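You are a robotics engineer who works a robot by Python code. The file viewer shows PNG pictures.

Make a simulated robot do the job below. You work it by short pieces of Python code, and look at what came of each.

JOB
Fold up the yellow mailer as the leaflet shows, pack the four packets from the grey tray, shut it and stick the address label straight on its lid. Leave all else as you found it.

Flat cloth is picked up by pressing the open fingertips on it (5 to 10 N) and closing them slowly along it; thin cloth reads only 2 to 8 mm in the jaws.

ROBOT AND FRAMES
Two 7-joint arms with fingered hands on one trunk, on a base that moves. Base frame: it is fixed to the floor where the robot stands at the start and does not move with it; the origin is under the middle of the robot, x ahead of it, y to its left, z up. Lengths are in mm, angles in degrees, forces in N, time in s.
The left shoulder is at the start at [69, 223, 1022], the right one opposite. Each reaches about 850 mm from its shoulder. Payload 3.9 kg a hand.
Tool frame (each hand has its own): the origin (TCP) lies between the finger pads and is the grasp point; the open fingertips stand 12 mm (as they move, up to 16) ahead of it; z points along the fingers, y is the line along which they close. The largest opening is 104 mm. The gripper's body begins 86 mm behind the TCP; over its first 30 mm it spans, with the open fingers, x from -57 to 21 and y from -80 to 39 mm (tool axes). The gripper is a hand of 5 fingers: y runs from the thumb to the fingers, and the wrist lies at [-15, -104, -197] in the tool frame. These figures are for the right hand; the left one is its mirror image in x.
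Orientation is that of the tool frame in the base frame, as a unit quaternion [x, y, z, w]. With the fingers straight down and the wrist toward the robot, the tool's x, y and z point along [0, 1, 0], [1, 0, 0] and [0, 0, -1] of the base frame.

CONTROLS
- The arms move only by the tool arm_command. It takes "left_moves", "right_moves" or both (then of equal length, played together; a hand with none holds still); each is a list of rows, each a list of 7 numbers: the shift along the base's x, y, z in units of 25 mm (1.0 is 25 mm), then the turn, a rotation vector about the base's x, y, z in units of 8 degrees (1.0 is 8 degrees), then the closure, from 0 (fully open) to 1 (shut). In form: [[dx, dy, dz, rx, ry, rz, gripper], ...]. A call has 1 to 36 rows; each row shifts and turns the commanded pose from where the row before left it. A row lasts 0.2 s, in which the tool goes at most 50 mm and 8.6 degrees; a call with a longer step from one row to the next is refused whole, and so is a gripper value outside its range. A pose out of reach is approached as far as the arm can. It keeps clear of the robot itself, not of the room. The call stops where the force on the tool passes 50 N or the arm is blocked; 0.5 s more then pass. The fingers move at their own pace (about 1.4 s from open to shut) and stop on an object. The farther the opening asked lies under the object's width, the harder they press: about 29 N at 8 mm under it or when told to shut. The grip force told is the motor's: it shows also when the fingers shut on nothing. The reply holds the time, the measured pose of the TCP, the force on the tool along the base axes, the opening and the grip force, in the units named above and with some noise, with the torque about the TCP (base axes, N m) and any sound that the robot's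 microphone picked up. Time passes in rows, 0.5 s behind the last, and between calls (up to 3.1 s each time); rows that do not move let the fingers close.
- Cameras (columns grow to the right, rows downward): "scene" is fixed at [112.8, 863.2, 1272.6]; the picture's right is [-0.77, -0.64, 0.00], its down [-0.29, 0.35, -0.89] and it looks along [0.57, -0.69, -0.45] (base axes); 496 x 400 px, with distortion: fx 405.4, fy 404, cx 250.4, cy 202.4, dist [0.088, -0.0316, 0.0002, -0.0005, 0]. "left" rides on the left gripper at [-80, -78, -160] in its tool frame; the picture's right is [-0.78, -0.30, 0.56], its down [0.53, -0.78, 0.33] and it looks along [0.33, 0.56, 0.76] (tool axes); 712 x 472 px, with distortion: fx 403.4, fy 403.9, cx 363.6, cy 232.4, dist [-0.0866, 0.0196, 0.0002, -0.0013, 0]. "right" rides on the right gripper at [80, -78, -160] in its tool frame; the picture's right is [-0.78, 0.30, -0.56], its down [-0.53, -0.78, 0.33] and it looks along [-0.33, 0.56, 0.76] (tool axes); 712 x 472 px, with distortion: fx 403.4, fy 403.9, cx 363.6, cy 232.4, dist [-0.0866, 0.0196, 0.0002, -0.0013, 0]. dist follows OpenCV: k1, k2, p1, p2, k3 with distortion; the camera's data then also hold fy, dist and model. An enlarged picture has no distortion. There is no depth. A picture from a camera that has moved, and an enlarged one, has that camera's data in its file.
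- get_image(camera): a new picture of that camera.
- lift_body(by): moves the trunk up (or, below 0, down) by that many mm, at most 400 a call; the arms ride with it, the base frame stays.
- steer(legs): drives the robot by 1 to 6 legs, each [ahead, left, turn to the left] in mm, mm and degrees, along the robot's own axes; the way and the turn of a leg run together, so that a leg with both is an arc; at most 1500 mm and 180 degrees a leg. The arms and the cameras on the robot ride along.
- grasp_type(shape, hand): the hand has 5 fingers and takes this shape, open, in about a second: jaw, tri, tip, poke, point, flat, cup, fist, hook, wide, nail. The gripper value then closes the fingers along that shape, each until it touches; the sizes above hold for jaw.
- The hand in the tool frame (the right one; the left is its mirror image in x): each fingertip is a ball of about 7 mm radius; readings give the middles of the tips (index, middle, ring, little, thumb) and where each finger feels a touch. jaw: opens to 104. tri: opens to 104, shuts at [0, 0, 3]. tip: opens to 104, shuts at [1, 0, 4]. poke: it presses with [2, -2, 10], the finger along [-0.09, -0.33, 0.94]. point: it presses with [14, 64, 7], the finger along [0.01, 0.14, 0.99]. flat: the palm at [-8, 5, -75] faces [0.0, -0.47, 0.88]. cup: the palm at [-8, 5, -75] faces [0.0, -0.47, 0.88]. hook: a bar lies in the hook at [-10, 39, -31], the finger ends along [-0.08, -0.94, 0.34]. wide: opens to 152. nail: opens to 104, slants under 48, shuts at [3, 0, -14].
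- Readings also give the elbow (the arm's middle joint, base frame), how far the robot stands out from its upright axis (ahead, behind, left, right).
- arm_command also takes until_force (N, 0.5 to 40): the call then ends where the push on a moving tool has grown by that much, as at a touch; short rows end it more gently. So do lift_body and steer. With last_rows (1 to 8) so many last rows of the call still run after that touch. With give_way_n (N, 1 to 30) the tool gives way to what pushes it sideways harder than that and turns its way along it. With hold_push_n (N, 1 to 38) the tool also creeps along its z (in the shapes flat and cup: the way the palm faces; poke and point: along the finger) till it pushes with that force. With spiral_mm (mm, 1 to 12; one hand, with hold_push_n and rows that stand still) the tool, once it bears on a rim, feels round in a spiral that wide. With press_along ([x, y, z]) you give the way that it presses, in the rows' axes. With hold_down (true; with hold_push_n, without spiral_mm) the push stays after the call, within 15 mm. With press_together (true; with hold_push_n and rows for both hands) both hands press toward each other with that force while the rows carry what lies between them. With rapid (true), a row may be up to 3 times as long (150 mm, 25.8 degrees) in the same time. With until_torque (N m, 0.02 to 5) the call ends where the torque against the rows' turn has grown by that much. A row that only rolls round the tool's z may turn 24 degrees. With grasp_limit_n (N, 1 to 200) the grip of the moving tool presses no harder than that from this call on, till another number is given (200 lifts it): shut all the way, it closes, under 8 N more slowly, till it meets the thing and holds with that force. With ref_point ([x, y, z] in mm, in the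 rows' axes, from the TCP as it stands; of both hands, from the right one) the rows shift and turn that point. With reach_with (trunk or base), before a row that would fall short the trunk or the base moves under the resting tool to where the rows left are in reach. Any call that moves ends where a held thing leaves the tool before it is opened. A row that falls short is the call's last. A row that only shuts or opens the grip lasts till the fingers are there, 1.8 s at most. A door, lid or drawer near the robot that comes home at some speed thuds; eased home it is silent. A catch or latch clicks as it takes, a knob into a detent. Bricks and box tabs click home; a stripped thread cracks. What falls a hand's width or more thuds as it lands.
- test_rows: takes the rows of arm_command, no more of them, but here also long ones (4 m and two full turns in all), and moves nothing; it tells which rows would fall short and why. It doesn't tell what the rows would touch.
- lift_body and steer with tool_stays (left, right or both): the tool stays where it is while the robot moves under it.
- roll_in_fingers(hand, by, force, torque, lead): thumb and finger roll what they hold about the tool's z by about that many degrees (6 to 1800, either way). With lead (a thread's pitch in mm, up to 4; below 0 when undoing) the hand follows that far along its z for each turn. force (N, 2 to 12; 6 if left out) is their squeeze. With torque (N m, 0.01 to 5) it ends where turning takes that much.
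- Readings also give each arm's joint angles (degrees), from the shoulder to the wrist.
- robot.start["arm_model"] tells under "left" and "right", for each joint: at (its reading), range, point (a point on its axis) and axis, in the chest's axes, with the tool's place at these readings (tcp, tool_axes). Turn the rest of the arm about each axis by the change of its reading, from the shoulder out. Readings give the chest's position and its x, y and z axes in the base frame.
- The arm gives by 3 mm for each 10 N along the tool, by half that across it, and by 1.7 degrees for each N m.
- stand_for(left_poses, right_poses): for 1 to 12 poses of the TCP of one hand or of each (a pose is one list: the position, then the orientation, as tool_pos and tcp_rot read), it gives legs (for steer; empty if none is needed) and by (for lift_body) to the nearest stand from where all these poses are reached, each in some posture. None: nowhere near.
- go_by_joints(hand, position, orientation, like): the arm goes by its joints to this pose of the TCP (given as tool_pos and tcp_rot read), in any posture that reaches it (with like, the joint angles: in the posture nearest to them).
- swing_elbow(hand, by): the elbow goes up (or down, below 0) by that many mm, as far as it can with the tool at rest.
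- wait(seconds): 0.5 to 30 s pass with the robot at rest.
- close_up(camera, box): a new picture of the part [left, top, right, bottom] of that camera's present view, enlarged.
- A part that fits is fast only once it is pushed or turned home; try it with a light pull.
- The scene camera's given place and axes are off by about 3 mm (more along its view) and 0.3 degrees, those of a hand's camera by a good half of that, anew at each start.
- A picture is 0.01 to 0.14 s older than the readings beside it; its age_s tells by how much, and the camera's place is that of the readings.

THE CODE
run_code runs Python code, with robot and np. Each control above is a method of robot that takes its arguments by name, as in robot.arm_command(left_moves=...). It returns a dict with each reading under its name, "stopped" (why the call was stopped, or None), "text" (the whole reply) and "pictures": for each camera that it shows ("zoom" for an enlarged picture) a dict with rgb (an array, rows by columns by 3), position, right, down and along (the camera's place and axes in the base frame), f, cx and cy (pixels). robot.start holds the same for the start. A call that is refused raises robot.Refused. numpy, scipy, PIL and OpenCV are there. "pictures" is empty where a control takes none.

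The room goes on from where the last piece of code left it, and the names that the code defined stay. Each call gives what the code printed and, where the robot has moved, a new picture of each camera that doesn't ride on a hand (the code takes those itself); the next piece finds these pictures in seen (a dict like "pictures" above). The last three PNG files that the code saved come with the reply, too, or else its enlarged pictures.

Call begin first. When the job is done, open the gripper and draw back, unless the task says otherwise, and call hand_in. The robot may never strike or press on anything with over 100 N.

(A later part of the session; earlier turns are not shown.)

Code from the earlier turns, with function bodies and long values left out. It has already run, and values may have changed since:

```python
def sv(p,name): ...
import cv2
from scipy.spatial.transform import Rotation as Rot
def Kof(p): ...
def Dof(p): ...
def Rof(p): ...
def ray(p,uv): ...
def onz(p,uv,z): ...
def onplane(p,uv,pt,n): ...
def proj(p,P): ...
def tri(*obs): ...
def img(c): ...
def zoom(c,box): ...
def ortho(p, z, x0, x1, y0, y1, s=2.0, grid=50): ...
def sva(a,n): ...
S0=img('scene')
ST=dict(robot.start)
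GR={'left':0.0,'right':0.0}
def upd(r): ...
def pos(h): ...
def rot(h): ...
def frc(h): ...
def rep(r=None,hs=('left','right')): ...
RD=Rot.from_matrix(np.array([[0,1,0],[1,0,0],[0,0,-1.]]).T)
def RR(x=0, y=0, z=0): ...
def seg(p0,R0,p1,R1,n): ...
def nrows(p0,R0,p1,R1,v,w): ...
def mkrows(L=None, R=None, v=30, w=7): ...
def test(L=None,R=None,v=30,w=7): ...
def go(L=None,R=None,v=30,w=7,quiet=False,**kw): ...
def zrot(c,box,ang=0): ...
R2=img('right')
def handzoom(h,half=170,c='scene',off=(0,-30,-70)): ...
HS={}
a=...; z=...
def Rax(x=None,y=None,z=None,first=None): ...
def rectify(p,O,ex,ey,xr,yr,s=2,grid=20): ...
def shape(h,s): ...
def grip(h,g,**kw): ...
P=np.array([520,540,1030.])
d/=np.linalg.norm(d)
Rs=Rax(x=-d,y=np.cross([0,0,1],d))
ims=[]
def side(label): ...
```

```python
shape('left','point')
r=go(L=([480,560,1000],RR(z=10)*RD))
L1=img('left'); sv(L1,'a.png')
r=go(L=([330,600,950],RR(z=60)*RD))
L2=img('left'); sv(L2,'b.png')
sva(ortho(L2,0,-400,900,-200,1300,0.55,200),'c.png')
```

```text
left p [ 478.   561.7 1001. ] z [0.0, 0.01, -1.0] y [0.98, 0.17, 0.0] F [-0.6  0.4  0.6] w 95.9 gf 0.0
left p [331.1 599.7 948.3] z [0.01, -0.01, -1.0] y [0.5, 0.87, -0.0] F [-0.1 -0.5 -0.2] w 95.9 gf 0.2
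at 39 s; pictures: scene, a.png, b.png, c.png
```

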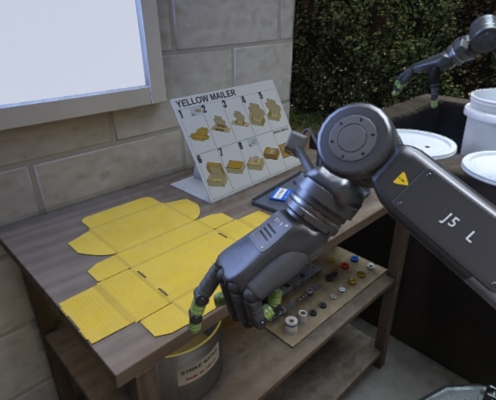

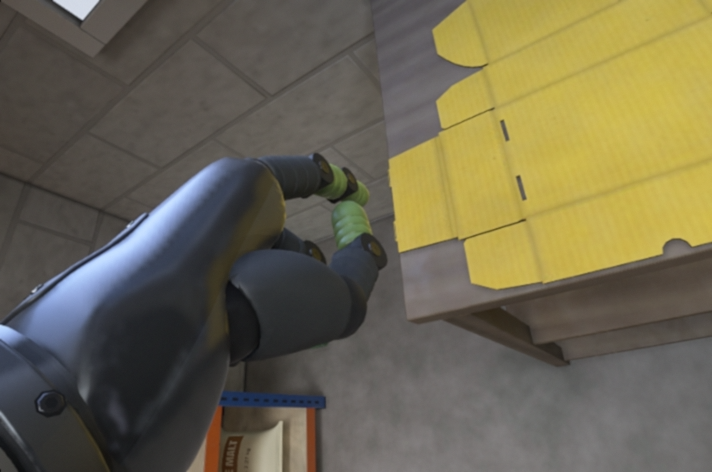

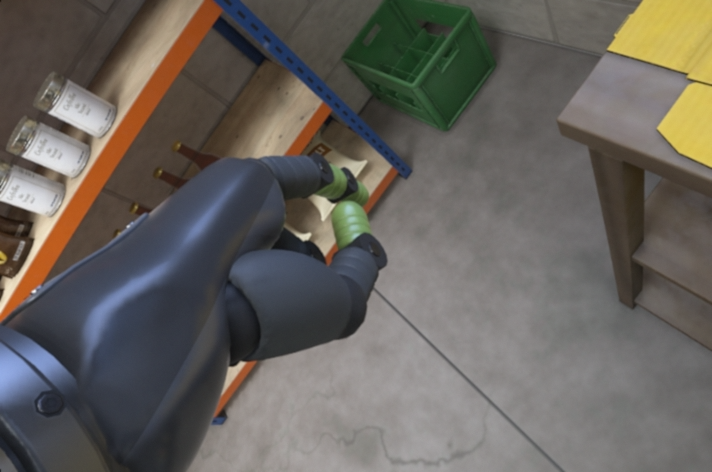

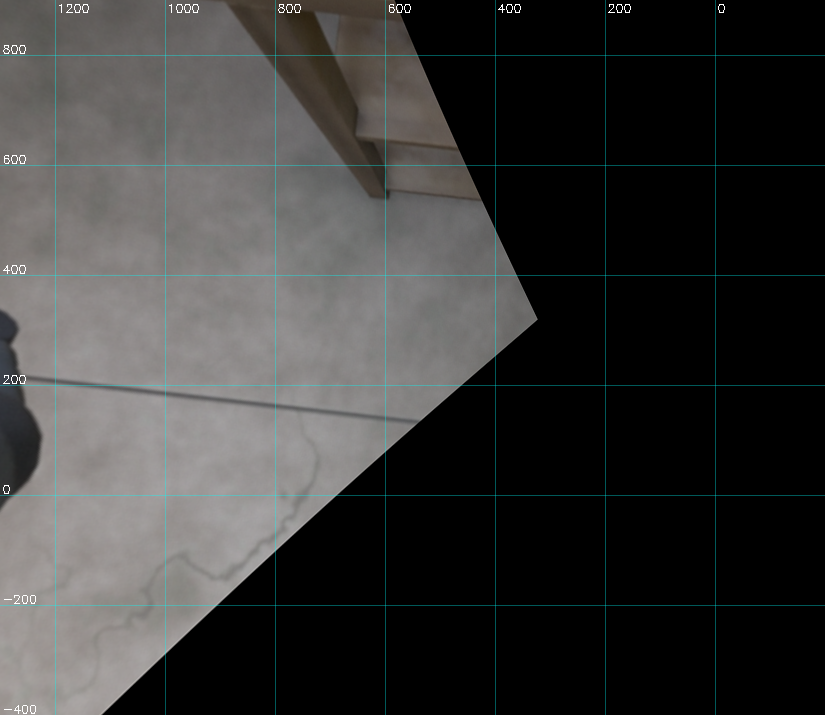

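```python
from scipy.optimize import least_squares
AM=robot.start['arm_model']
def fk(h,q,cp=None,ca=None):
    m=AM[h]; R=np.eye(3); t=np.zeros(3); pts=[]
    for i in range(7):
        p=np.array(m['point'][i]); a=np.array(m['axis'][i]); pts.append(R@p+t)
        Ri=Rot.from_rotvec(a/np.linalg.norm(a)*np.radians(q[i]-m['at'][i])).as_matrix()
        t=t+R@(p-Ri@p); R=R@Ri
    P=R@np.array(m['tcp'])+t; M=R@np.array(m['tool_axes']).T
    cp=np.array(ST['chest position'] if cp is None else cp); C=np.array(ST['chest axes'] if ca is None else ca).T
    return C@P+cp,Rot.from_matrix(C@M),np.array(pts)@C.T+cp
for h in('left','right'):
    P,R_,pts=fk(h,ST[h+'_joint angles']); print(P-pos(h),np.degrees((R_*rot(h).inv()).magnitude()),pts[3],ST[h+'_elbow'])
def ik(h,P,R_,q0=None,cp=None,ca=None,wm=1.0):
    rg=np.array(AM[h]['range']); q0=np.array(ST[h+'_joint angles'] if q0 is None else q0,float); q0=np.clip(q0,rg[:,0]+.5,rg[:,1]-.5)
    def f(q):
        p,r,_=fk(h,q,cp,ca); m=np.minimum(q-rg[:,0],rg[:,1]-q)
        return np.r_[(p-P),(r*R_.inv()).as_rotvec(degrees=True)*3,(q-q0)*0.004,np.maximum(0,20-m)*0.03*wm]
    s=least_squares(f,q0,bounds=(rg[:,0],rg[:,1]),max_nfev=60); e=f(s.x)
    return s.x,np.linalg.norm(e[:6]),np.min(np.minimum(s.x-rg[:,0],rg[:,1]-s.x))
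print(ST['left_joint angles'],ST['stands out'])
go(L=([480,560,1000],RR(z=-10)*RD))
z=zoom('left',[380,130,620,330]); sv(z,'a.png')
z=zoom('left',[560,200,712,330]); sv(z,'b.png')
```

```text
[-2.3 -0.2  2.1] 0.1298971341976871 [ -13.4  541.4 1022.8] [-12.9, 538.8, 1021.5]
[-2.2 -0.1  2. ] 0.057068759206179945 [ 149.1 -540.1 1043.7] [149.5, -540.6, 1044.6]
[107.7, 107.4, -70.4, 114.7, 65.3, -96.7, 59.8] [590.0, 432.0, 658.0, 609.0]
left p [ 479.3  558.1 1002.4] z [0.0, 0.01, -1.0] y [0.98, -0.17, 0.0] F [ 0.4  0.4 -0.1] w 95.9 gf 0.1
at 42 s; pictures: scene, a.png, b.png
```

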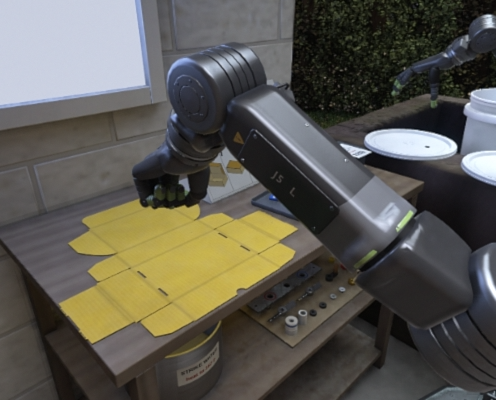

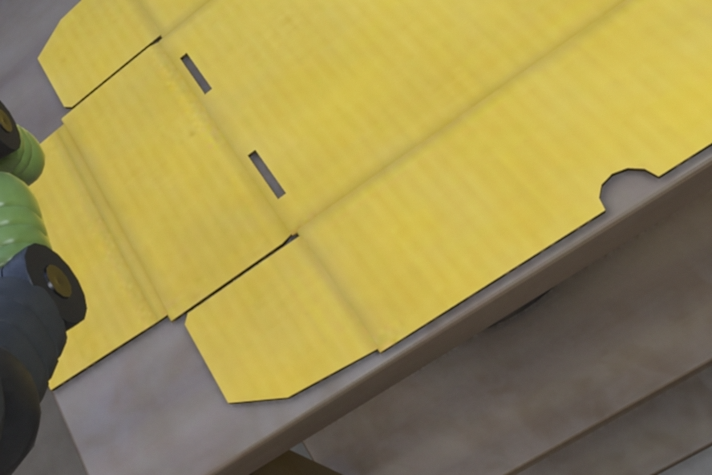

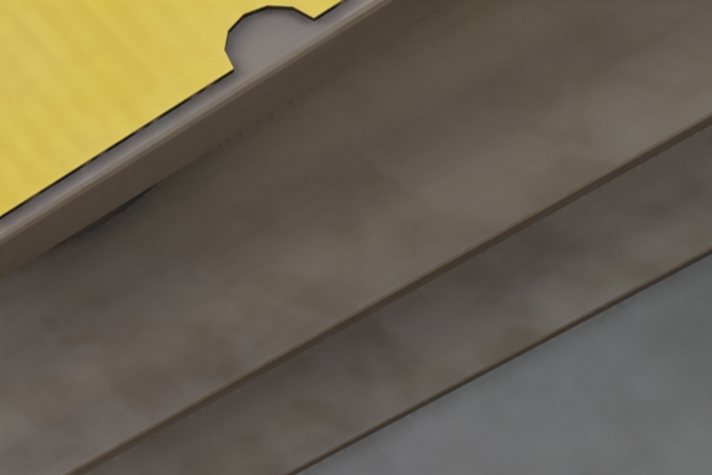

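```python
shape('right','point')
go(L=([450,230,1000],RR(z=-20)*RD),R=([450,-230,1000],RR(z=20)*RD))
r=upd(robot.lift_body(by=120)); rep(r); print(ST['chest position'],ST['chest axes'])
r=upd(robot.steer(legs=[[0,420,0],[70,0,-5.6]])); rep(r); print(ST['robot x, y, heading'],ST['chest position'],ST['stands out'])
sv(img('left'),'a.png'); sv(img('right'),'b.png')
```

```text
left p [450.9 229.4 999.5] z [-0.0, -0.0, -1.0] y [0.94, -0.34, -0.0] F [ 0.2 -0.1 -0.4] w 95.9 gf 0.1
right p [ 451.1 -231.2 1001.7] z [0.0, -0.0, -1.0] y [0.94, 0.35, 0.0] F [0.  0.1 0. ] w 0.1 gf 0.1
left p [ 451.2  229.7 1116.3] z [-0.0, -0.01, -1.0] y [0.94, -0.35, -0.0] F [-0.2  0.9 -0.8] w 95.9 gf 0.1
right p [ 451.2 -231.5 1117. ] z [-0.01, 0.0, -1.0] y [0.94, 0.35, -0.01] F [-0.2 -0.9  0.3] w 0.1 gf 0.0
[-12.4, 0.3, 1151.9] [[0.9983, 0.0, -0.0577], [0.0, 1.0, 0.0], [0.0577, 0.0, 0.9983]]
left p [ 543.8  605.7 1118.5] z [-0.01, -0.0, -1.0] y [0.9, -0.44, -0.0] F [1.  0.6 0.5] w 95.9 gf 0.2
right p [ 500.2  145.7 1118.3] z [-0.01, -0.0, -1.0] y [0.97, 0.25, -0.01] F [ 0.8 -0.9 -0.6] w 0.1 gf 0.1
[72.9, 421.4, -5.7] [61.2, 422.3, 1152.7] [518.0, 384.0, 564.0, 562.0]
at 52 s; pictures: scene, a.png, b.png
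```

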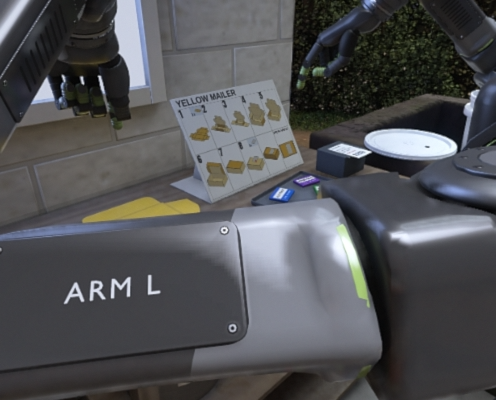

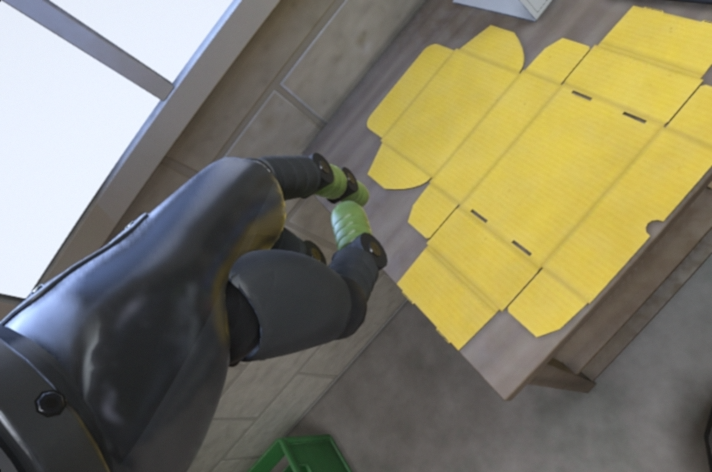

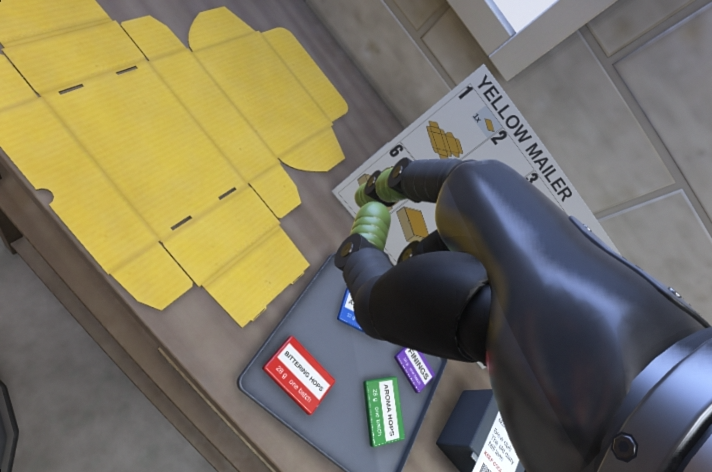

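```python
L3=zoom('left',[350,0,712,380]); R3=zoom('right',[0,0,360,345])
BX={'o':np.array([667.,380.,762.]),'a':-5.7}
def RB(): return RR(z=BX['a'])
def W(u,v=None,w=None):
    p=np.array([u,v,w],float) if v is not None else np.array(u,float)
    return BX['o']+RB().apply(p)
def B(P): return RB().inv().apply(np.array(P,float)-BX['o'])
def top(p,w=2,ur=(-170,380),vr=(-290,290),s=2,grid=20):
    # picture: right = -v, down = -u ; labels are -v and -u
    M=RB().as_matrix(); return rectify(p,W(0,0,w),-M[:,1],-M[:,0],(-vr[1],-vr[0]),(-ur[1],-ur[0]),s,grid)
sva(top(L3,2,s=2),'a.png'); sva(top(R3,2,s=2),'b.png')
```

```text
at 52 s; pictures: a.png, b.png
```

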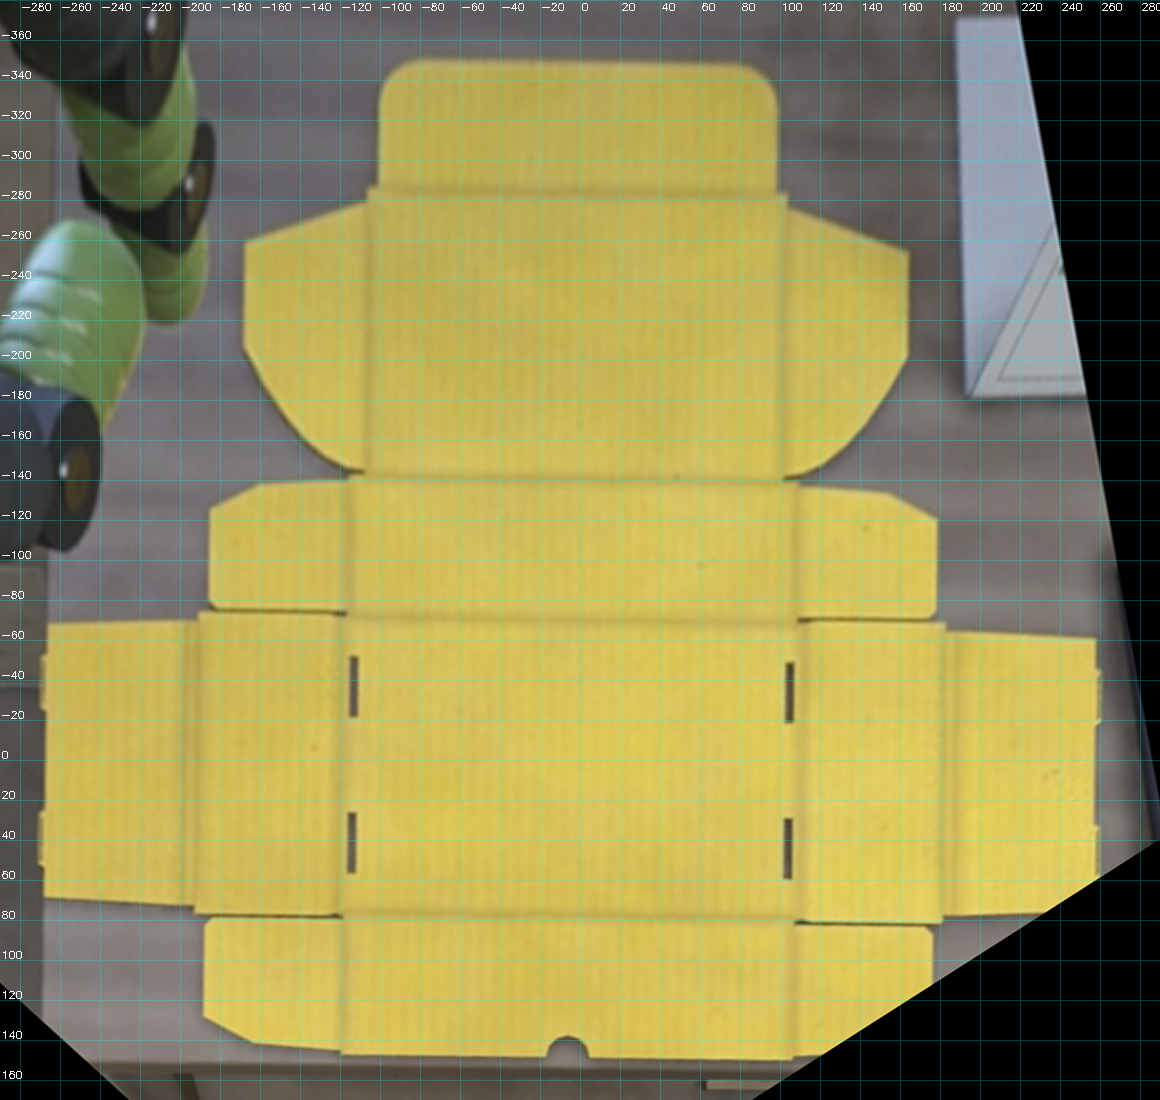

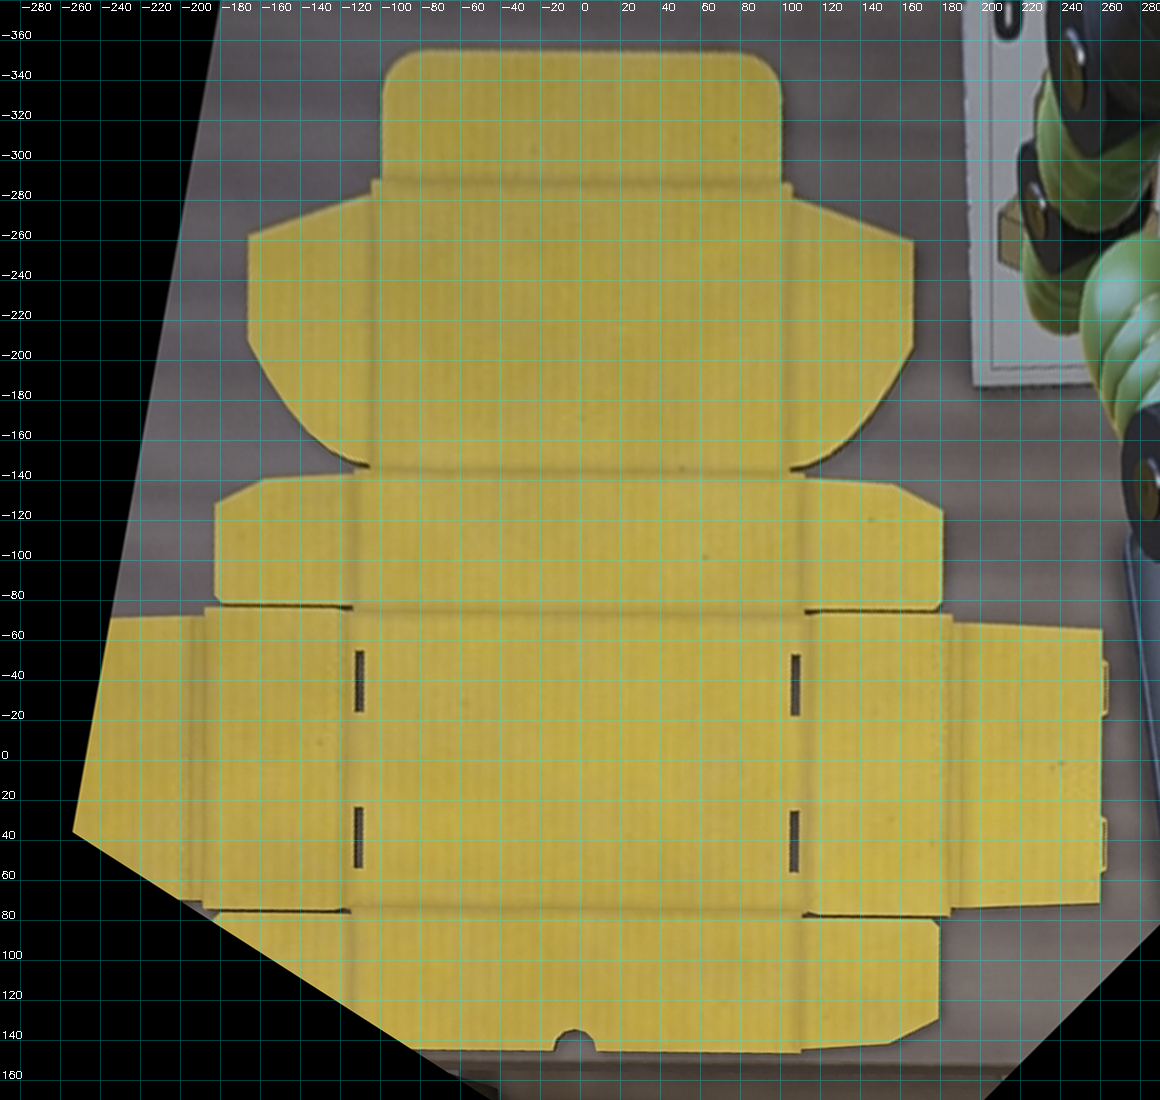

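```python
BX['o']=W(-1,3,0); BX['a']=-6.2
def HR(yaw=0,pitch=0,roll=0): return RB()*RR(z=yaw)*RR(y=-pitch)*RR(x=roll)*RD
def tipo(h,i=0): return np.array(ST[h+'_fingertips'][i],float)
def tipB(h,i=0): return B(pos(h)+rot(h).apply(tipo(h,i)))
def HP(h,pt,yaw=0,pitch=0,roll=0,off=None,g=None):
    R_=HR(yaw,pitch,roll); off=tipo(h) if off is None else np.array(off,float)
    return (W(pt)-R_.apply(off),R_,g)
def FB(h): return RB().inv().apply(frc(h))
def rb(r=None,hs=('left','right')):
    if r is not None:
        if r.get('stopped'): print('STOPPED:',r['stopped'])
        for ln in r['text'].split('\n'):
            k=ln.split(':')[0]
            if (k not in ST or 'sound' in k or 'heard' in k or 'touch' in k or 'mean' in k) and 'allow a turn' not in k: print('  >',ln)
    for h in hs: print(' ',h,'idx',tipB(h),'th',tipB(h,4),'F',FB(h),'w',ST[h+'_gripper_width'],'q',np.round(ST[h+'_joint angles']).astype(int).tolist())
def gb(L=None,R=None,**kw):
    r=go(L,R,quiet=True,**kw); rb(r,[h for h,x in(('left',L),('right',R)) if x is not None]); return r
def rel(h,d,g=None): return (pos(h)+RB().apply(d),None,g)
r=upd(robot.steer(legs=[[0,45,-0.5]])); print(ST['robot x, y, heading'])
shape('left','poke'); shape('right','poke')
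gb(L=HP('left',(0,75,40),-45),R=HP('right',(0,-75,40),45))
r=gb(L=rel('left',(0,0,-40)),v=3,until_force=2); print(r['text'])
r=gb(R=rel('right',(0,0,-40)),v=3,until_force=2)
```

```text
[78.8, 469.2, -6.1]
  left idx [-0.7 75.5 39.1] th [-5.6 74.7 83.3] F [0.4 0.6 0.3] w 0.2 q [62, 23, -64, 72, 61, -56, -3]
  right idx [ -3.1 -76.3  39. ] th [ -7.9 -78.2  83.7] F [-0.7  0.4 -1.2] w 0.1 q [60, 28, -61, 75, 63, -56, -7]
STOPPED: stopped in row 13 (left hand): the force on the tool changed by as much as was asked; the commanded pose now lies on the row's line, as far along as the tool got
  > left_touch: [[-6.3, 2.9, 10.5], -, -, -, -]
  left idx [-1.  76.8  8.4] th [-5.3 76.8 52.7] F [-0.9  0.5  1.5] w 0.2 q [60, 21, -64, 69, 60, -52, -6]
time: 63.5
left_tool_pos: [675.9, 461.4, 773.4]
left_tcp_rot: [0.943, 0.332, 0.001, 0.0]
left_contact_force: [-0.8, 0.6, 1.5]
left_torque: [-0.02, 0.03, 0.03]
left_gripper_width: 0.2
left_gripper_force: 0.1
left_shape: poke
left_fingertips: [[-3.0, 0.0, 3.0], [8.5, -3.4, -46.8], [24.9, -6.4, -55.1], [37.8, -8.6, -61.0], [-5.9, -3.0, -41.3]]
left_touch: [[-6.3, 2.9, 10.5], -, -, -, -]
left_joint angles: [59.9, 21.4, -64.0, 68.9, 60.2, -52.4, -5.6]
left_elbow: [400.7, 758.0, 987.1]
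right_tool_pos: [656.1, 303.8, 804.0]
right_tcp_rot: [0.432, 0.902, -0.001, 0.002]
right_contact_force: [0.5, 0.0, 0.3]
right_torque: [-0.02, 0.03, -0.01]
right_gripper_width: 0.1
right_gripper_force: 0.2
right_shape: poke
right_fingertips: [[3.2, 1.7, 3.3], [-9.3, -3.1, -46.9], [-24.3, -7.8, -54.5], [-36.6, -7.7, -60.6], [5.1, -3.0, -41.4]]
right_joint angles: [60.5, 27.8, -61.3, 75.0, 63.5, -56.1, -7.3]
right_elbow: [316.8, 77.9, 998.1]
left joints allow a turn about the tool's z of: [50.0, -120.0]
trunk travel left (down, up): [-268.0, 124.0]
robot x, y, heading: [78.8, 469.0, -6.1]
stands out: [658.0, 384.0, 406.0, 440.0]
chest position: [65.4, 468.0, 1153.3]
chest axes: [[0.9924, -0.1082, -0.0588], [0.1084, 0.9941, 0.0001], [0.0584, -0.0065, 0.9983]]
stopped in row 13 (left hand): the force on the tool changed by as much as was asked; the commanded pose now lies on the row's line, as far along as the tool got
STOPPED: stopped in row 13 (right hand): the force on the tool changed by as much as was asked; the commanded pose now lies on the row's line, as far along as the tool got
  right idx [ -3.9 -79.2   8.6] th [ -8.3 -78.6  52.8] F [ 0.1  0.6 -0.3] w 0.1 q [58, 26, -62, 72, 63, -53, -9]
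at 67 s; pictures: scene
```

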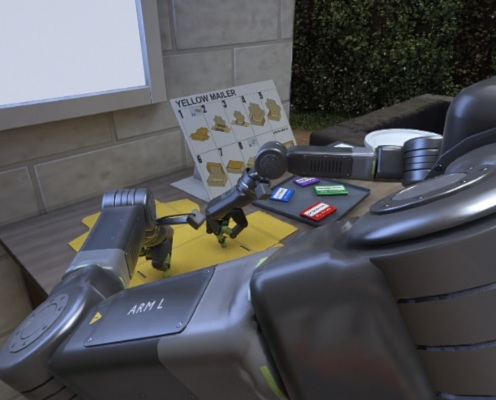

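```python
r=gb(L=rel('left',(0,0,-2.5)),R=rel('right',(0,0,-3)),v=1.5)
r=gb(L=rel('left',(-22,35,0)),R=rel('right',(-22,35,0)),v=4)
r=gb(L=rel('left',(0,0,30)),R=rel('right',(0,0,30)),v=10)
def look(w=1,s=1.5,ur=(-170,380),vr=(-290,290),lp=((-110,230,300),-20,0),rp=((-110,-230,300),20,0)):
    gb(L=HP('left',*lp,off=(0,0,0)),R=HP('right',*rp,off=(0,0,0)))
    global LI,RI
    LI=img('left');RI=img('right')
look()
sva(np.hstack([top(LI,1,s=1.3),top(RI,1,s=1.3)]),'a.png')
```

```text
> left_touch: [[-5.6, 1.5, 9.4], -, -, -, -]
  > right_touch: [[4.3, 2.2, 11.1], -, -, -, -]
  left idx [-0.3 75.2  8.5] th [-6.4 75.2 52.5] F [-0.3 -0.7  3.6] w 0.2 q [60, 21, -64, 69, 60, -52, -6]
  right idx [ -4.6 -78.5   8.2] th [ -8.  -78.8  52.7] F [ 0.8 -0.3  4.7] w 0.1 q [58, 26, -62, 72, 63, -53, -10]
  > left_touch: [[-2.4, -1.2, 9.1], -, -, -, -]
  > right_touch: [[5.6, 5.3, 10.2], -, -, -, -]
  left idx [-24.3 111.2   7.2] th [-26.8 109.4  50.4] F [-0.6 -0.2  2.8] w 0.2 q [57, 28, -63, 77, 61, -53, -5]
  right idx [-24.5 -43.3   9.4] th [-29.6 -43.9  54.1] F [ 1.4 -2.7  6.2] w 0.1 q [57, 25, -63, 77, 57, -54, -2]
  left idx [-24.5 113.4  37.9] th [-27.5 111.7  81.1] F [ 0.  -0.4  0.3] w 0.2 q [59, 30, -62, 80, 61, -56, -3]
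  right idx [-25.4 -42.4  37.4] th [-30.4 -42.9  82.1] F [-0.3 -0.3 -0.3] w 0.1 q [59, 26, -62, 80, 57, -57, 0]
  left idx [-112.4  226.8  300.3] th [-114.4  224.2  343.5] F [ 0.6 -0.4 -0.2] w 0.2 q [77, 51, -47, 112, 69, -91, 32]
  right idx [-109.4 -228.3  295.5] th [-113.8 -227.   340.2] F [-0.6  0.4 -0.3] w 0.1 q [74, 56, -44, 111, 72, -89, 26]
at 74 s; pictures: scene, a.png
```

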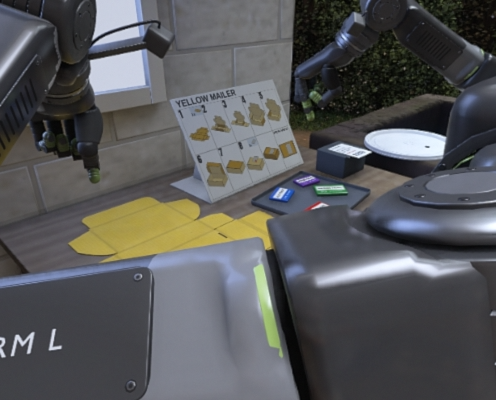

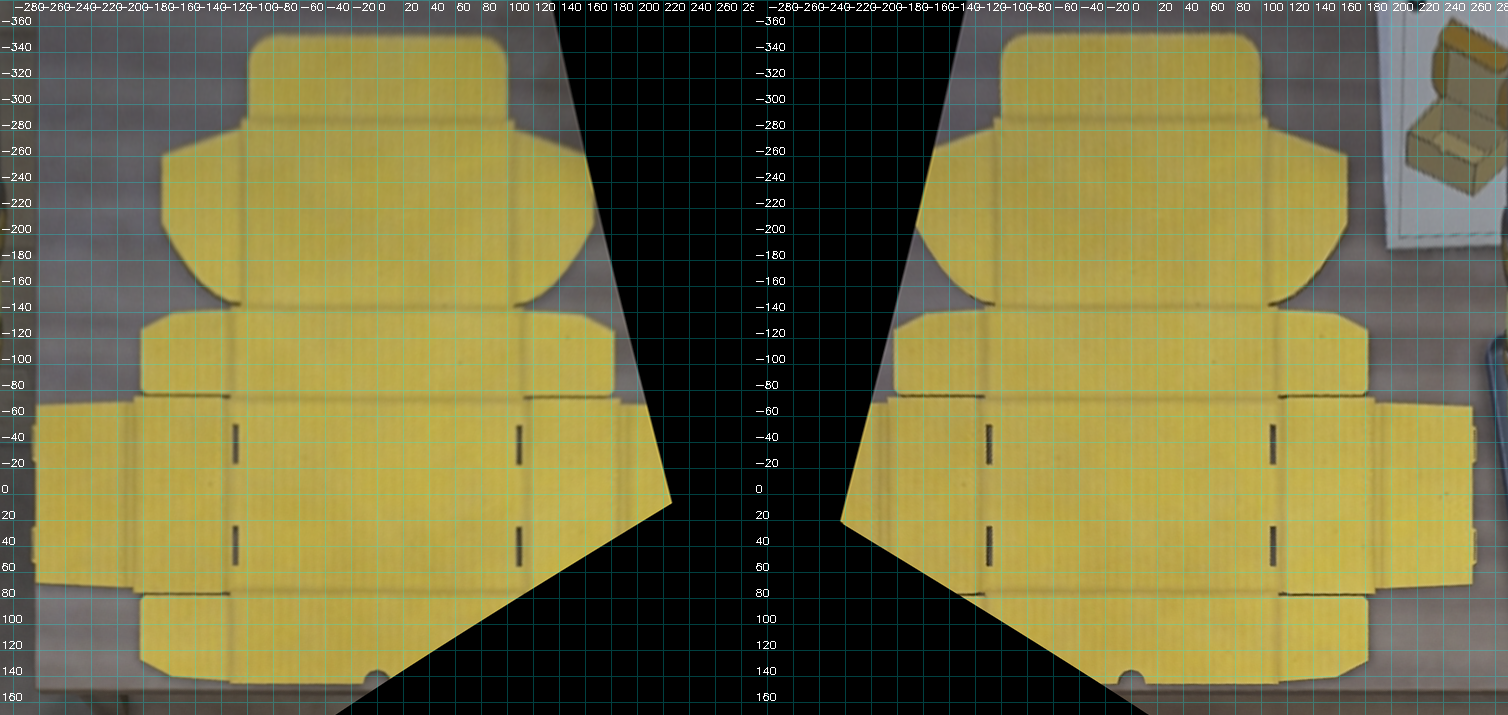

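```python
BX['o']=W(0,7,0)
shape('left','flat'); shape('right','flat')
def tipsB(h): return np.array([tipB(h,i) for i in range(5)])
gb(L=HP('left',(20,70,35),-35,15),R=HP('right',(20,-70,35),35,15))
print(tipsB('left'),tipsB('right'))
r=gb(L=rel('left',(0,0,-40)),v=4,until_force=3)
r=gb(R=rel('right',(0,0,-40)),v=4,until_force=3)
r=gb(L=rel('left',(0,0,-2)),R=rel('right',(0,0,-2)),v=1.5)
r=gb(L=rel('left',(-11,15,0)),R=rel('right',(-11,15,0)),v=4)
LI=img('left');RI=img('right')
sva(np.hstack([top(LI,1,s=1.3),top(RI,1,s=1.3)]),'a.png')
```

```text
left idx [18.6 69.  32.8] th [-33.1  68.8  49.7] F [-0.9  0.3  0.2] w 0.2 q [44, 38, -61, 91, 40, -34, 17]
  right idx [ 18.3 -68.2  37.3] th [-33.6 -70.9  47.3] F [-0.7  0.4  0.4] w 0.1 q [42, 41, -58, 91, 45, -33, 10]
[[ 18.6  69.   32.8]
 [ 41.6  79.7  35.5]
 [ 46.4 103.1  38.2]
 [ 38.8 136.1  43.7]
 [-33.1  68.8  49.7]] [[  18.3  -68.2   37.3]
 [  40.1  -80.6   35. ]
 [  44.9 -102.9   36.5]
 [  38.6 -135.8   43.9]
 [ -33.6  -70.9   47.3]]
STOPPED: stopped in row 10 (left hand): the force on the tool changed by as much as was asked; the commanded pose now lies on the row's line, as far along as the tool got
  > left_touch: [-, [10.8, 104.9, -13.7], -, -, -]
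  left idx [19.9 67.5  7.3] th [-33.2  69.2  20.4] F [ 0.  -0.2  0.7] w 0.2 q [42, 37, -62, 86, 40, -30, 15]
STOPPED: stopped in row 10 (right hand): the force on the tool changed by as much as was asked; the commanded pose now lies on the row's line, as far along as the tool got
  > left_touch: [-, [11.1, 104.8, -13.7], -, -, -]
  > right_touch: [-, [-11.3, 105.4, -15.4], -, -, -]
  right idx [ 18.9 -67.9   7.9] th [-33.1 -70.5  17.5] F [-0.4 -1.5  1.3] w 96.0 q [40, 39, -59, 86, 45, -28, 8]
  > left_touch: [-, [11.0, 106.5, -15.7], -, -, -]
  > right_touch: [[11.4, 94.2, -18.7], [-11.2, 105.5, -15.4], -, -, -]
  left idx [19.8 68.5  7.7] th [-34.1  69.5  19.4] F [-0.5  0.2  1.2] w 95.8 q [42, 37, -62, 86, 39, -30, 15]
  right idx [ 18.8 -69.4   7.4] th [-33.2 -72.1  16.8] F [-0.2 -0.1  3.2] w 96.0 q [40, 39, -59, 86, 45, -28, 8]
  > left_touch: [-, [9.8, 105.1, -13.7], -, -, -]
  > right_touch: [-, [-11.4, 105.1, -14.3], [-32.1, 96.2, -17.1], -, -]
  left idx [ 9.4 83.2  7.8] th [-43.3  85.1  19.8] F [ 0.4 -1.2  1.4] w 95.8 q [41, 40, -62, 89, 40, -29, 15]
  right idx [ 10.2 -56.6   7. ] th [-41.8 -58.9  16.2] F [ 0.8 -0.5  5.1] w 96.0 q [37, 38, -57, 89, 39, -30, 12]
at 86 s; pictures: scene, a.png
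```

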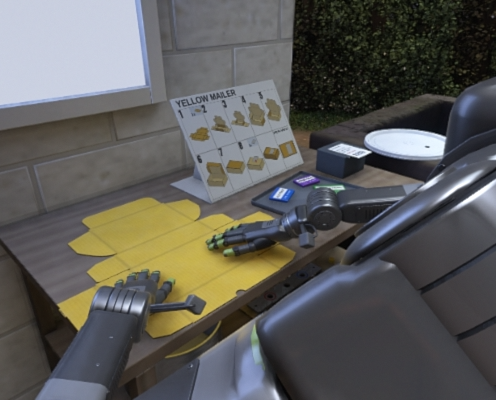

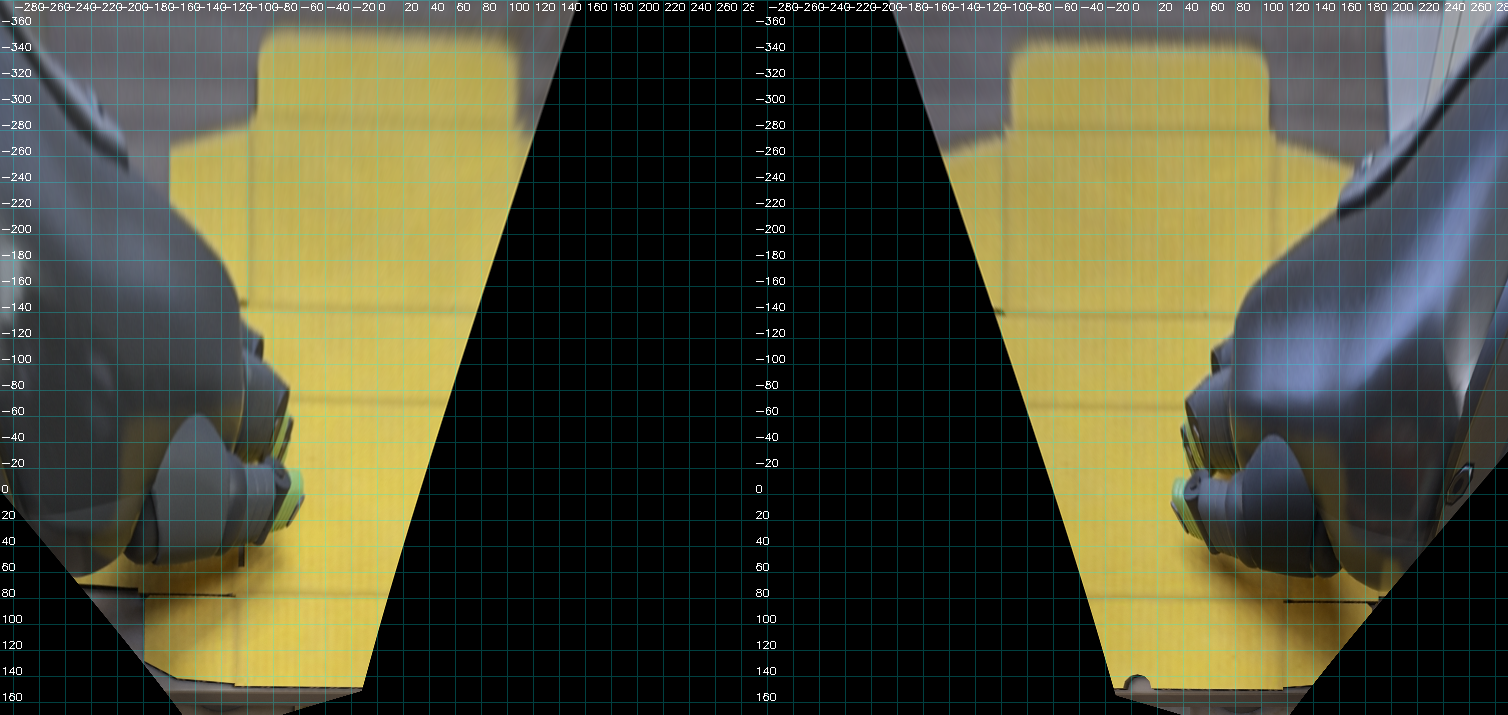

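```python
def steps(hs,d,n,**kw):
    for i in range(n):
        r=upd(robot.arm_command(**{h+'_moves':[[*(RB().apply(d)/25),0,0,0,GR[h]]] for h in hs},**kw))
        print(i,*[f'{h[0]} {tipB(h,1)} F{FB(h)}' for h in hs],r['stopped'] or '')
z0=zoom('scene',[60,185,220,300])
steps(['left'],(0,0,-3),1)
steps(['left','right'],(0,0,-2),1)
steps(['left','right'],(-3,4,0),4)
print(ST['text'])
z1=zoom('scene',[60,185,220,300])
sva(np.hstack([top(z0,1,(40,380),(-200,200),2),top(z1,1,(40,380),(-200,200),2)]),'a.png')
```

```text
0 l [30.6 95.4  6.9] F[-0.8 -0.2  3.9] 
0 l [31.8 94.7  7. ] F[-0.7  0.2  4. ] r [ 29.8 -68.2   4.8] F[ 1.  -1.9  6.3] 
0 l [27.6 96.7  6.4] F[ 0.9 -1.3  3.8] r [ 25.6 -62.9   7.8] F[ 0.7 -0.5  3.1] 
1 l [ 25.2 100.2   6.5] F[ 0.6 -0.9  4.7] r [ 25.4 -60.6   4.8] F[ 1.2 -1.2  4.7] 
2 l [ 21.  105.2   6.3] F[ 2.2 -1.3  4.8] r [ 22.7 -58.5   6.7] F[ 2.2 -1.   6.6] 
3 l [ 18.1 110.3   4.5] F[ 0.2 -1.2  4.8] r [ 17.2 -51.7   6.5] F[ 1.3 -1.1  4.9] 
time: 90.9
left_tool_pos: [617.3, 553.1, 719.3]
left_tcp_rot: [0.902, 0.409, 0.058, 0.127]
left_contact_force: [0.1, -1.2, 4.8]
left_torque: [-0.22, -0.37, -0.05]
left_gripper_width: 95.8
left_gripper_force: 0.3
left_shape: flat
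left_fingertips: [[-12.2, 96.1, -24.0], [10.9, 105.7, -18.7], [32.9, 97.4, -24.2], [55.6, 74.5, -36.0], [-40.7, 56.4, -47.1]]
left_touch: [-, [10.7, 104.5, -15.2], -, -, -]
left_joint angles: [38.9, 42.6, -61.3, 90.9, 39.9, -26.7, 15.2]
left_elbow: [302.1, 876.2, 953.0]
right_tool_pos: [590.1, 299.0, 718.1]
right_tcp_rot: [0.507, 0.85, 0.121, 0.073]
right_contact_force: [1.2, -1.2, 4.9]
right_torque: [0.17, -0.34, -0.14]
right_gripper_width: 0.2
right_gripper_force: 0.0
right_shape: flat
right_fingertips: [[11.7, 96.2, -24.9], [-8.9, 106.1, -21.6], [-32.9, 96.8, -23.2], [-54.8, 76.3, -37.5], [39.9, 56.1, -46.2]]
right_touch: [[12.1, 95.3, -18.5], [-8.7, 105.3, -14.8], [-33.6, 96.1, -18.6], -, -]
right_joint angles: [34.7, 36.2, -55.1, 91.2, 33.7, -31.9, 15.3]
right_elbow: [205.9, 47.2, 925.0]
left joints allow a turn about the tool's z of: [10.0, -220.0]
right joints allow a turn about the tool's z of: [100.0, -20.0]
trunk travel left (down, up): [-268.0, 123.0]
robot x, y, heading: [78.8, 469.0, -6.1]
stands out: [631.0, 385.0, 510.0, 483.0]
chest position: [62.7, 467.7, 1152.7]
chest axes: [[0.9925, -0.1082, -0.0565], [0.1084, 0.9941, 0.0001], [0.0561, -0.0063, 0.9984]]
at 91 s; pictures: scene, a.png
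```

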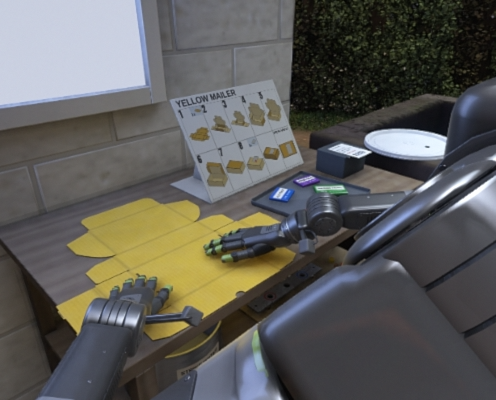

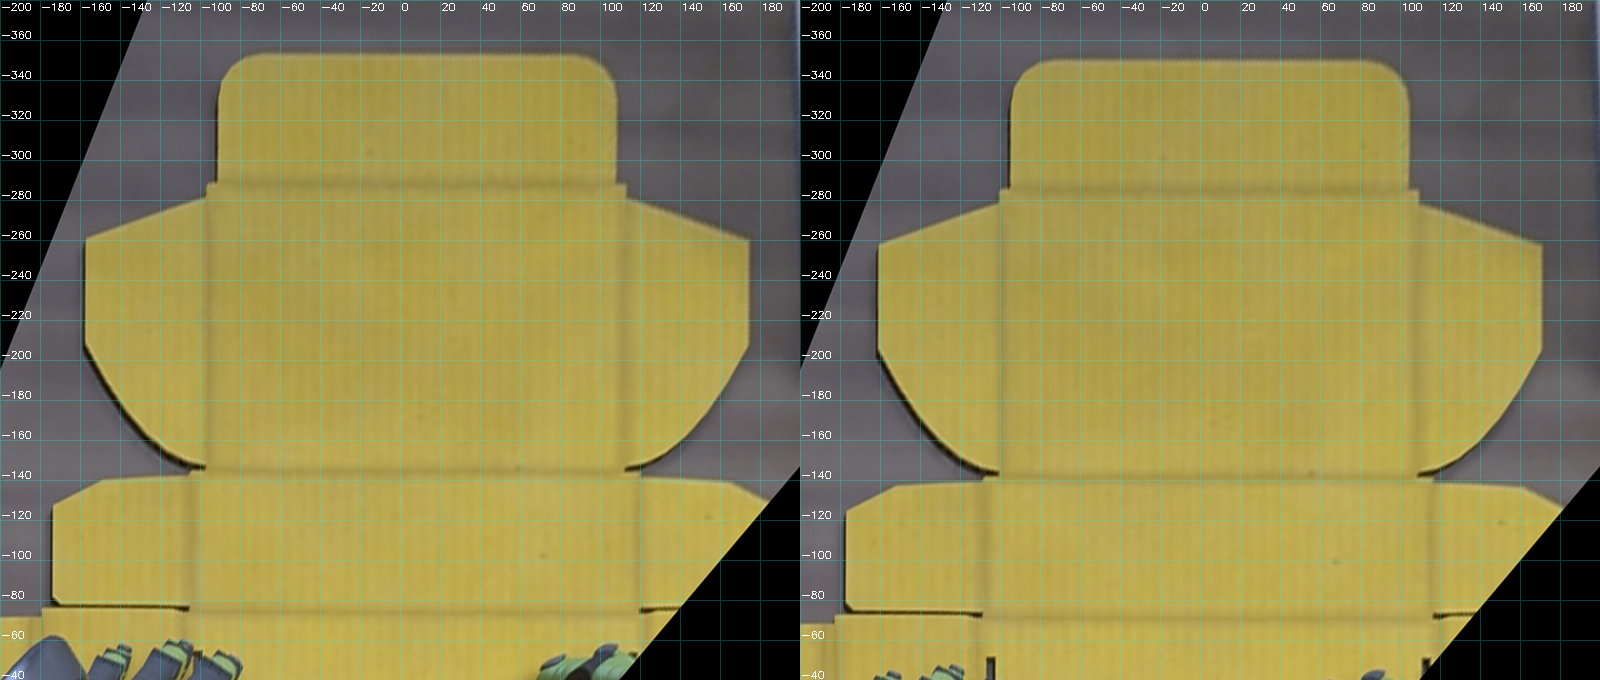

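```python
gb(L=rel('left',(0,0,50)),R=rel('right',(0,0,50)),v=15)
shape('left','poke'); shape('right','poke')
PK={'left':np.array([-3,1,3.]),'right':np.array([3,1,3.])}
gb(L=HP('left',(86,220,30),-10,5,off=PK['left']),R=HP('right',(86,-220,30),10,5,off=PK['right']))
LI=img('left');RI=img('right')
sv(LI,'a.png'); sv(RI,'b.png')
sva(np.hstack([top(LI,1,(-100,200),(0,300),2),top(RI,1,(-100,200),(-300,0),2)]),'c.png')
```

```text
left idx [-4.2 99.9 51.5] th [-56.9 102.1  63.5] F [ 0.3 -1.   0.1] w 95.8 q [42, 45, -60, 98, 42, -34, 17]
  right idx [ -4.8 -36.9  52.6] th [-57.9 -40.3  62. ] F [-0.4  0.5  0.6] w 0.2 q [38, 39, -54, 98, 36, -40, 17]
  left idx [ 83.1 222.6  24.5] th [ 79.  219.6  66.6] F [-0.2  1.1  0.7] w 0.0 q [61, 27, -58, 60, 45, -48, 20]
  right idx [  87.3 -221.7   25.7] th [  79.9 -221.1   69.7] F [ 0.2  0.1 -0.1] w 0.2 q [58, 27, -50, 58, 45, -50, 13]
at 96 s; pictures: scene, a.png, b.png, c.png
```

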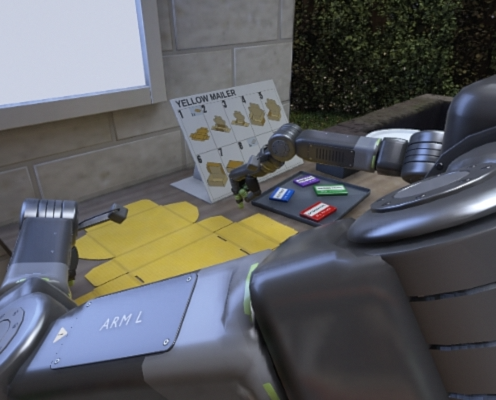

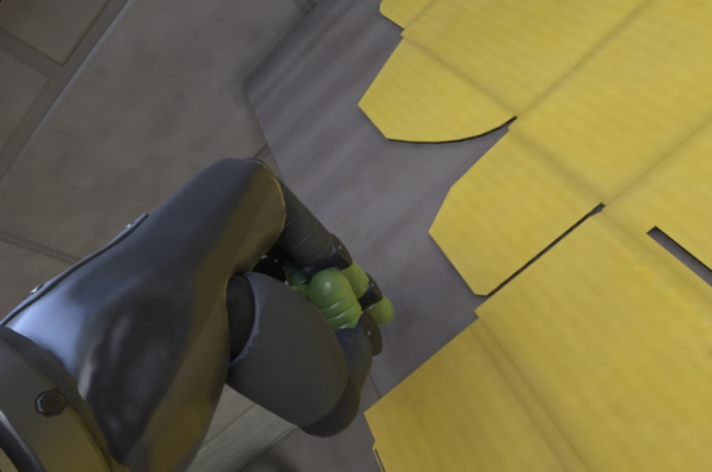

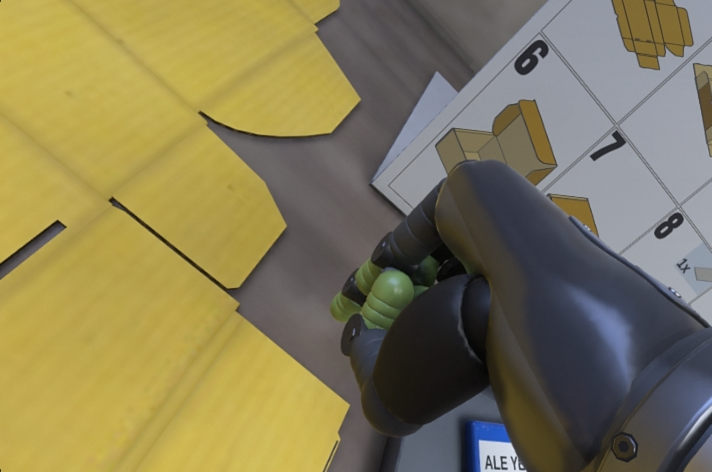

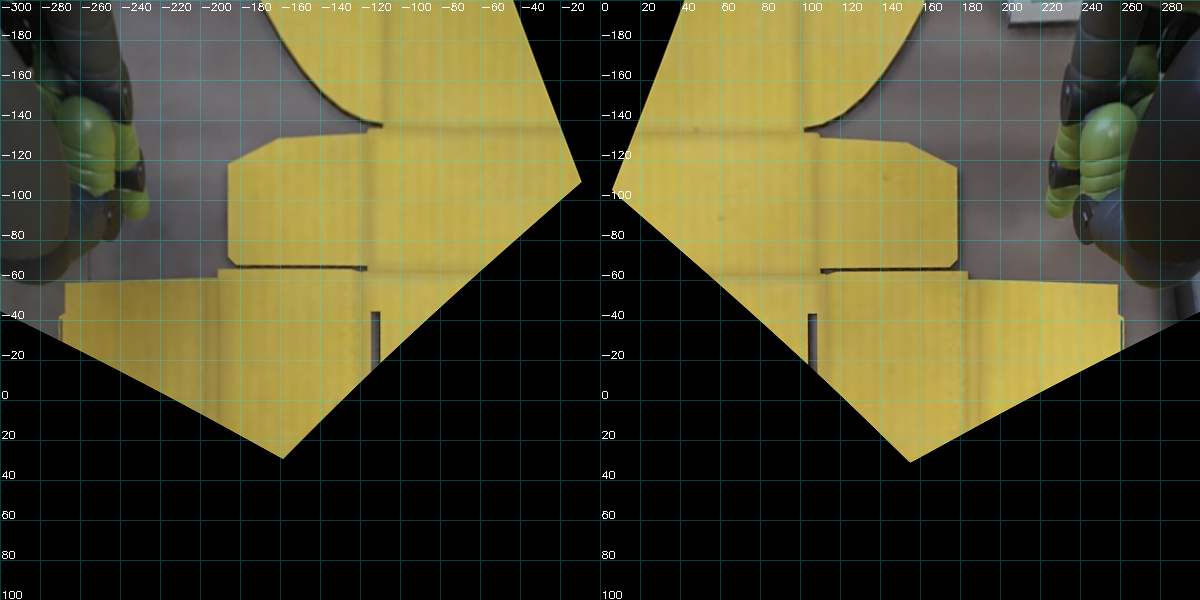

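```python
gb(L=HP('left',(74,220,16),-10,5,off=PK['left']),R=HP('right',(74,-220,16),10,5,off=PK['right']),v=10)
r=gb(L=rel('left',(0,0,-20)),v=3,until_force=2)
r=gb(R=rel('right',(0,0,-20)),v=3,until_force=2)
steps(['left','right'],(0,0,-1.5),1)
r=gb(L=rel('left',(-27,0,0)),R=rel('right',(-27,0,0)),v=3)
LI=img('left');RI=img('right')
sva(np.hstack([top(LI,1,(-100,200),(0,300),2),top(RI,1,(-100,200),(-300,0),2)]),'c.png')
```

```text
left idx [ 70.  221.3  17. ] th [ 65.4 218.4  59. ] F [-0.2 -1.   0.2] w 0.0 q [58, 30, -58, 65, 42, -48, 23]
  right idx [  71.1 -220.1   14.7] th [  62.4 -219.7   58.4] F [ 0.3  0.4 -0.7] w 0.2 q [55, 30, -52, 64, 42, -49, 18]
STOPPED: stopped in row 6 (left hand): the force on the tool changed by as much as was asked; the commanded pose now lies on the row's line, as far along as the tool got
  > left_touch: [[-4.8, 2.9, 11.2], -, -, -, -]
  left idx [ 70.  219.9   5.3] th [ 64.3 218.4  48.5] F [-0.9 -1.4  2.7] w 0.0 q [58, 29, -58, 63, 42, -47, 23]
STOPPED: stopped in row 6 (right hand): the force on the tool changed by as much as was asked; the commanded pose now lies on the row's line, as far along as the tool got
  > left_touch: [[-5.1, 5.4, 11.8], -, -, -, -]
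  > right_touch: [[4.2, 1.6, 9.9], -, -, -, -]
  right idx [  72.2 -221.1    5.6] th [  64.4 -219.9   49.4] F [ 0.  -0.3  1.1] w 0.2 q [55, 30, -52, 63, 42, -48, 17]
0 l [ 67.  233.6  55. ] F[0.8 0.6 3. ] r [  66.3 -234.3   55.4] F[-0.5 -0.9  3.7] 
  > left_touch: [[-4.6, -8.4, 6.8], -, -, -, -]
  > right_touch: [[4.8, 2.7, 10.5], -, -, -, -]
  left idx [ 38.6 222.5   6.2] th [ 37.3 218.9  46.7] F [-0.3  0.4  1.5] w 0.0 q [54, 33, -57, 72, 38, -49, 28]
  right idx [  44.1 -221.     6. ] th [  36.  -219.5   49.9] F [ 0.  -0.3  2.3] w 0.2 q [51, 34, -51, 72, 39, -50, 22]
at 103 s; pictures: scene, c.png
```

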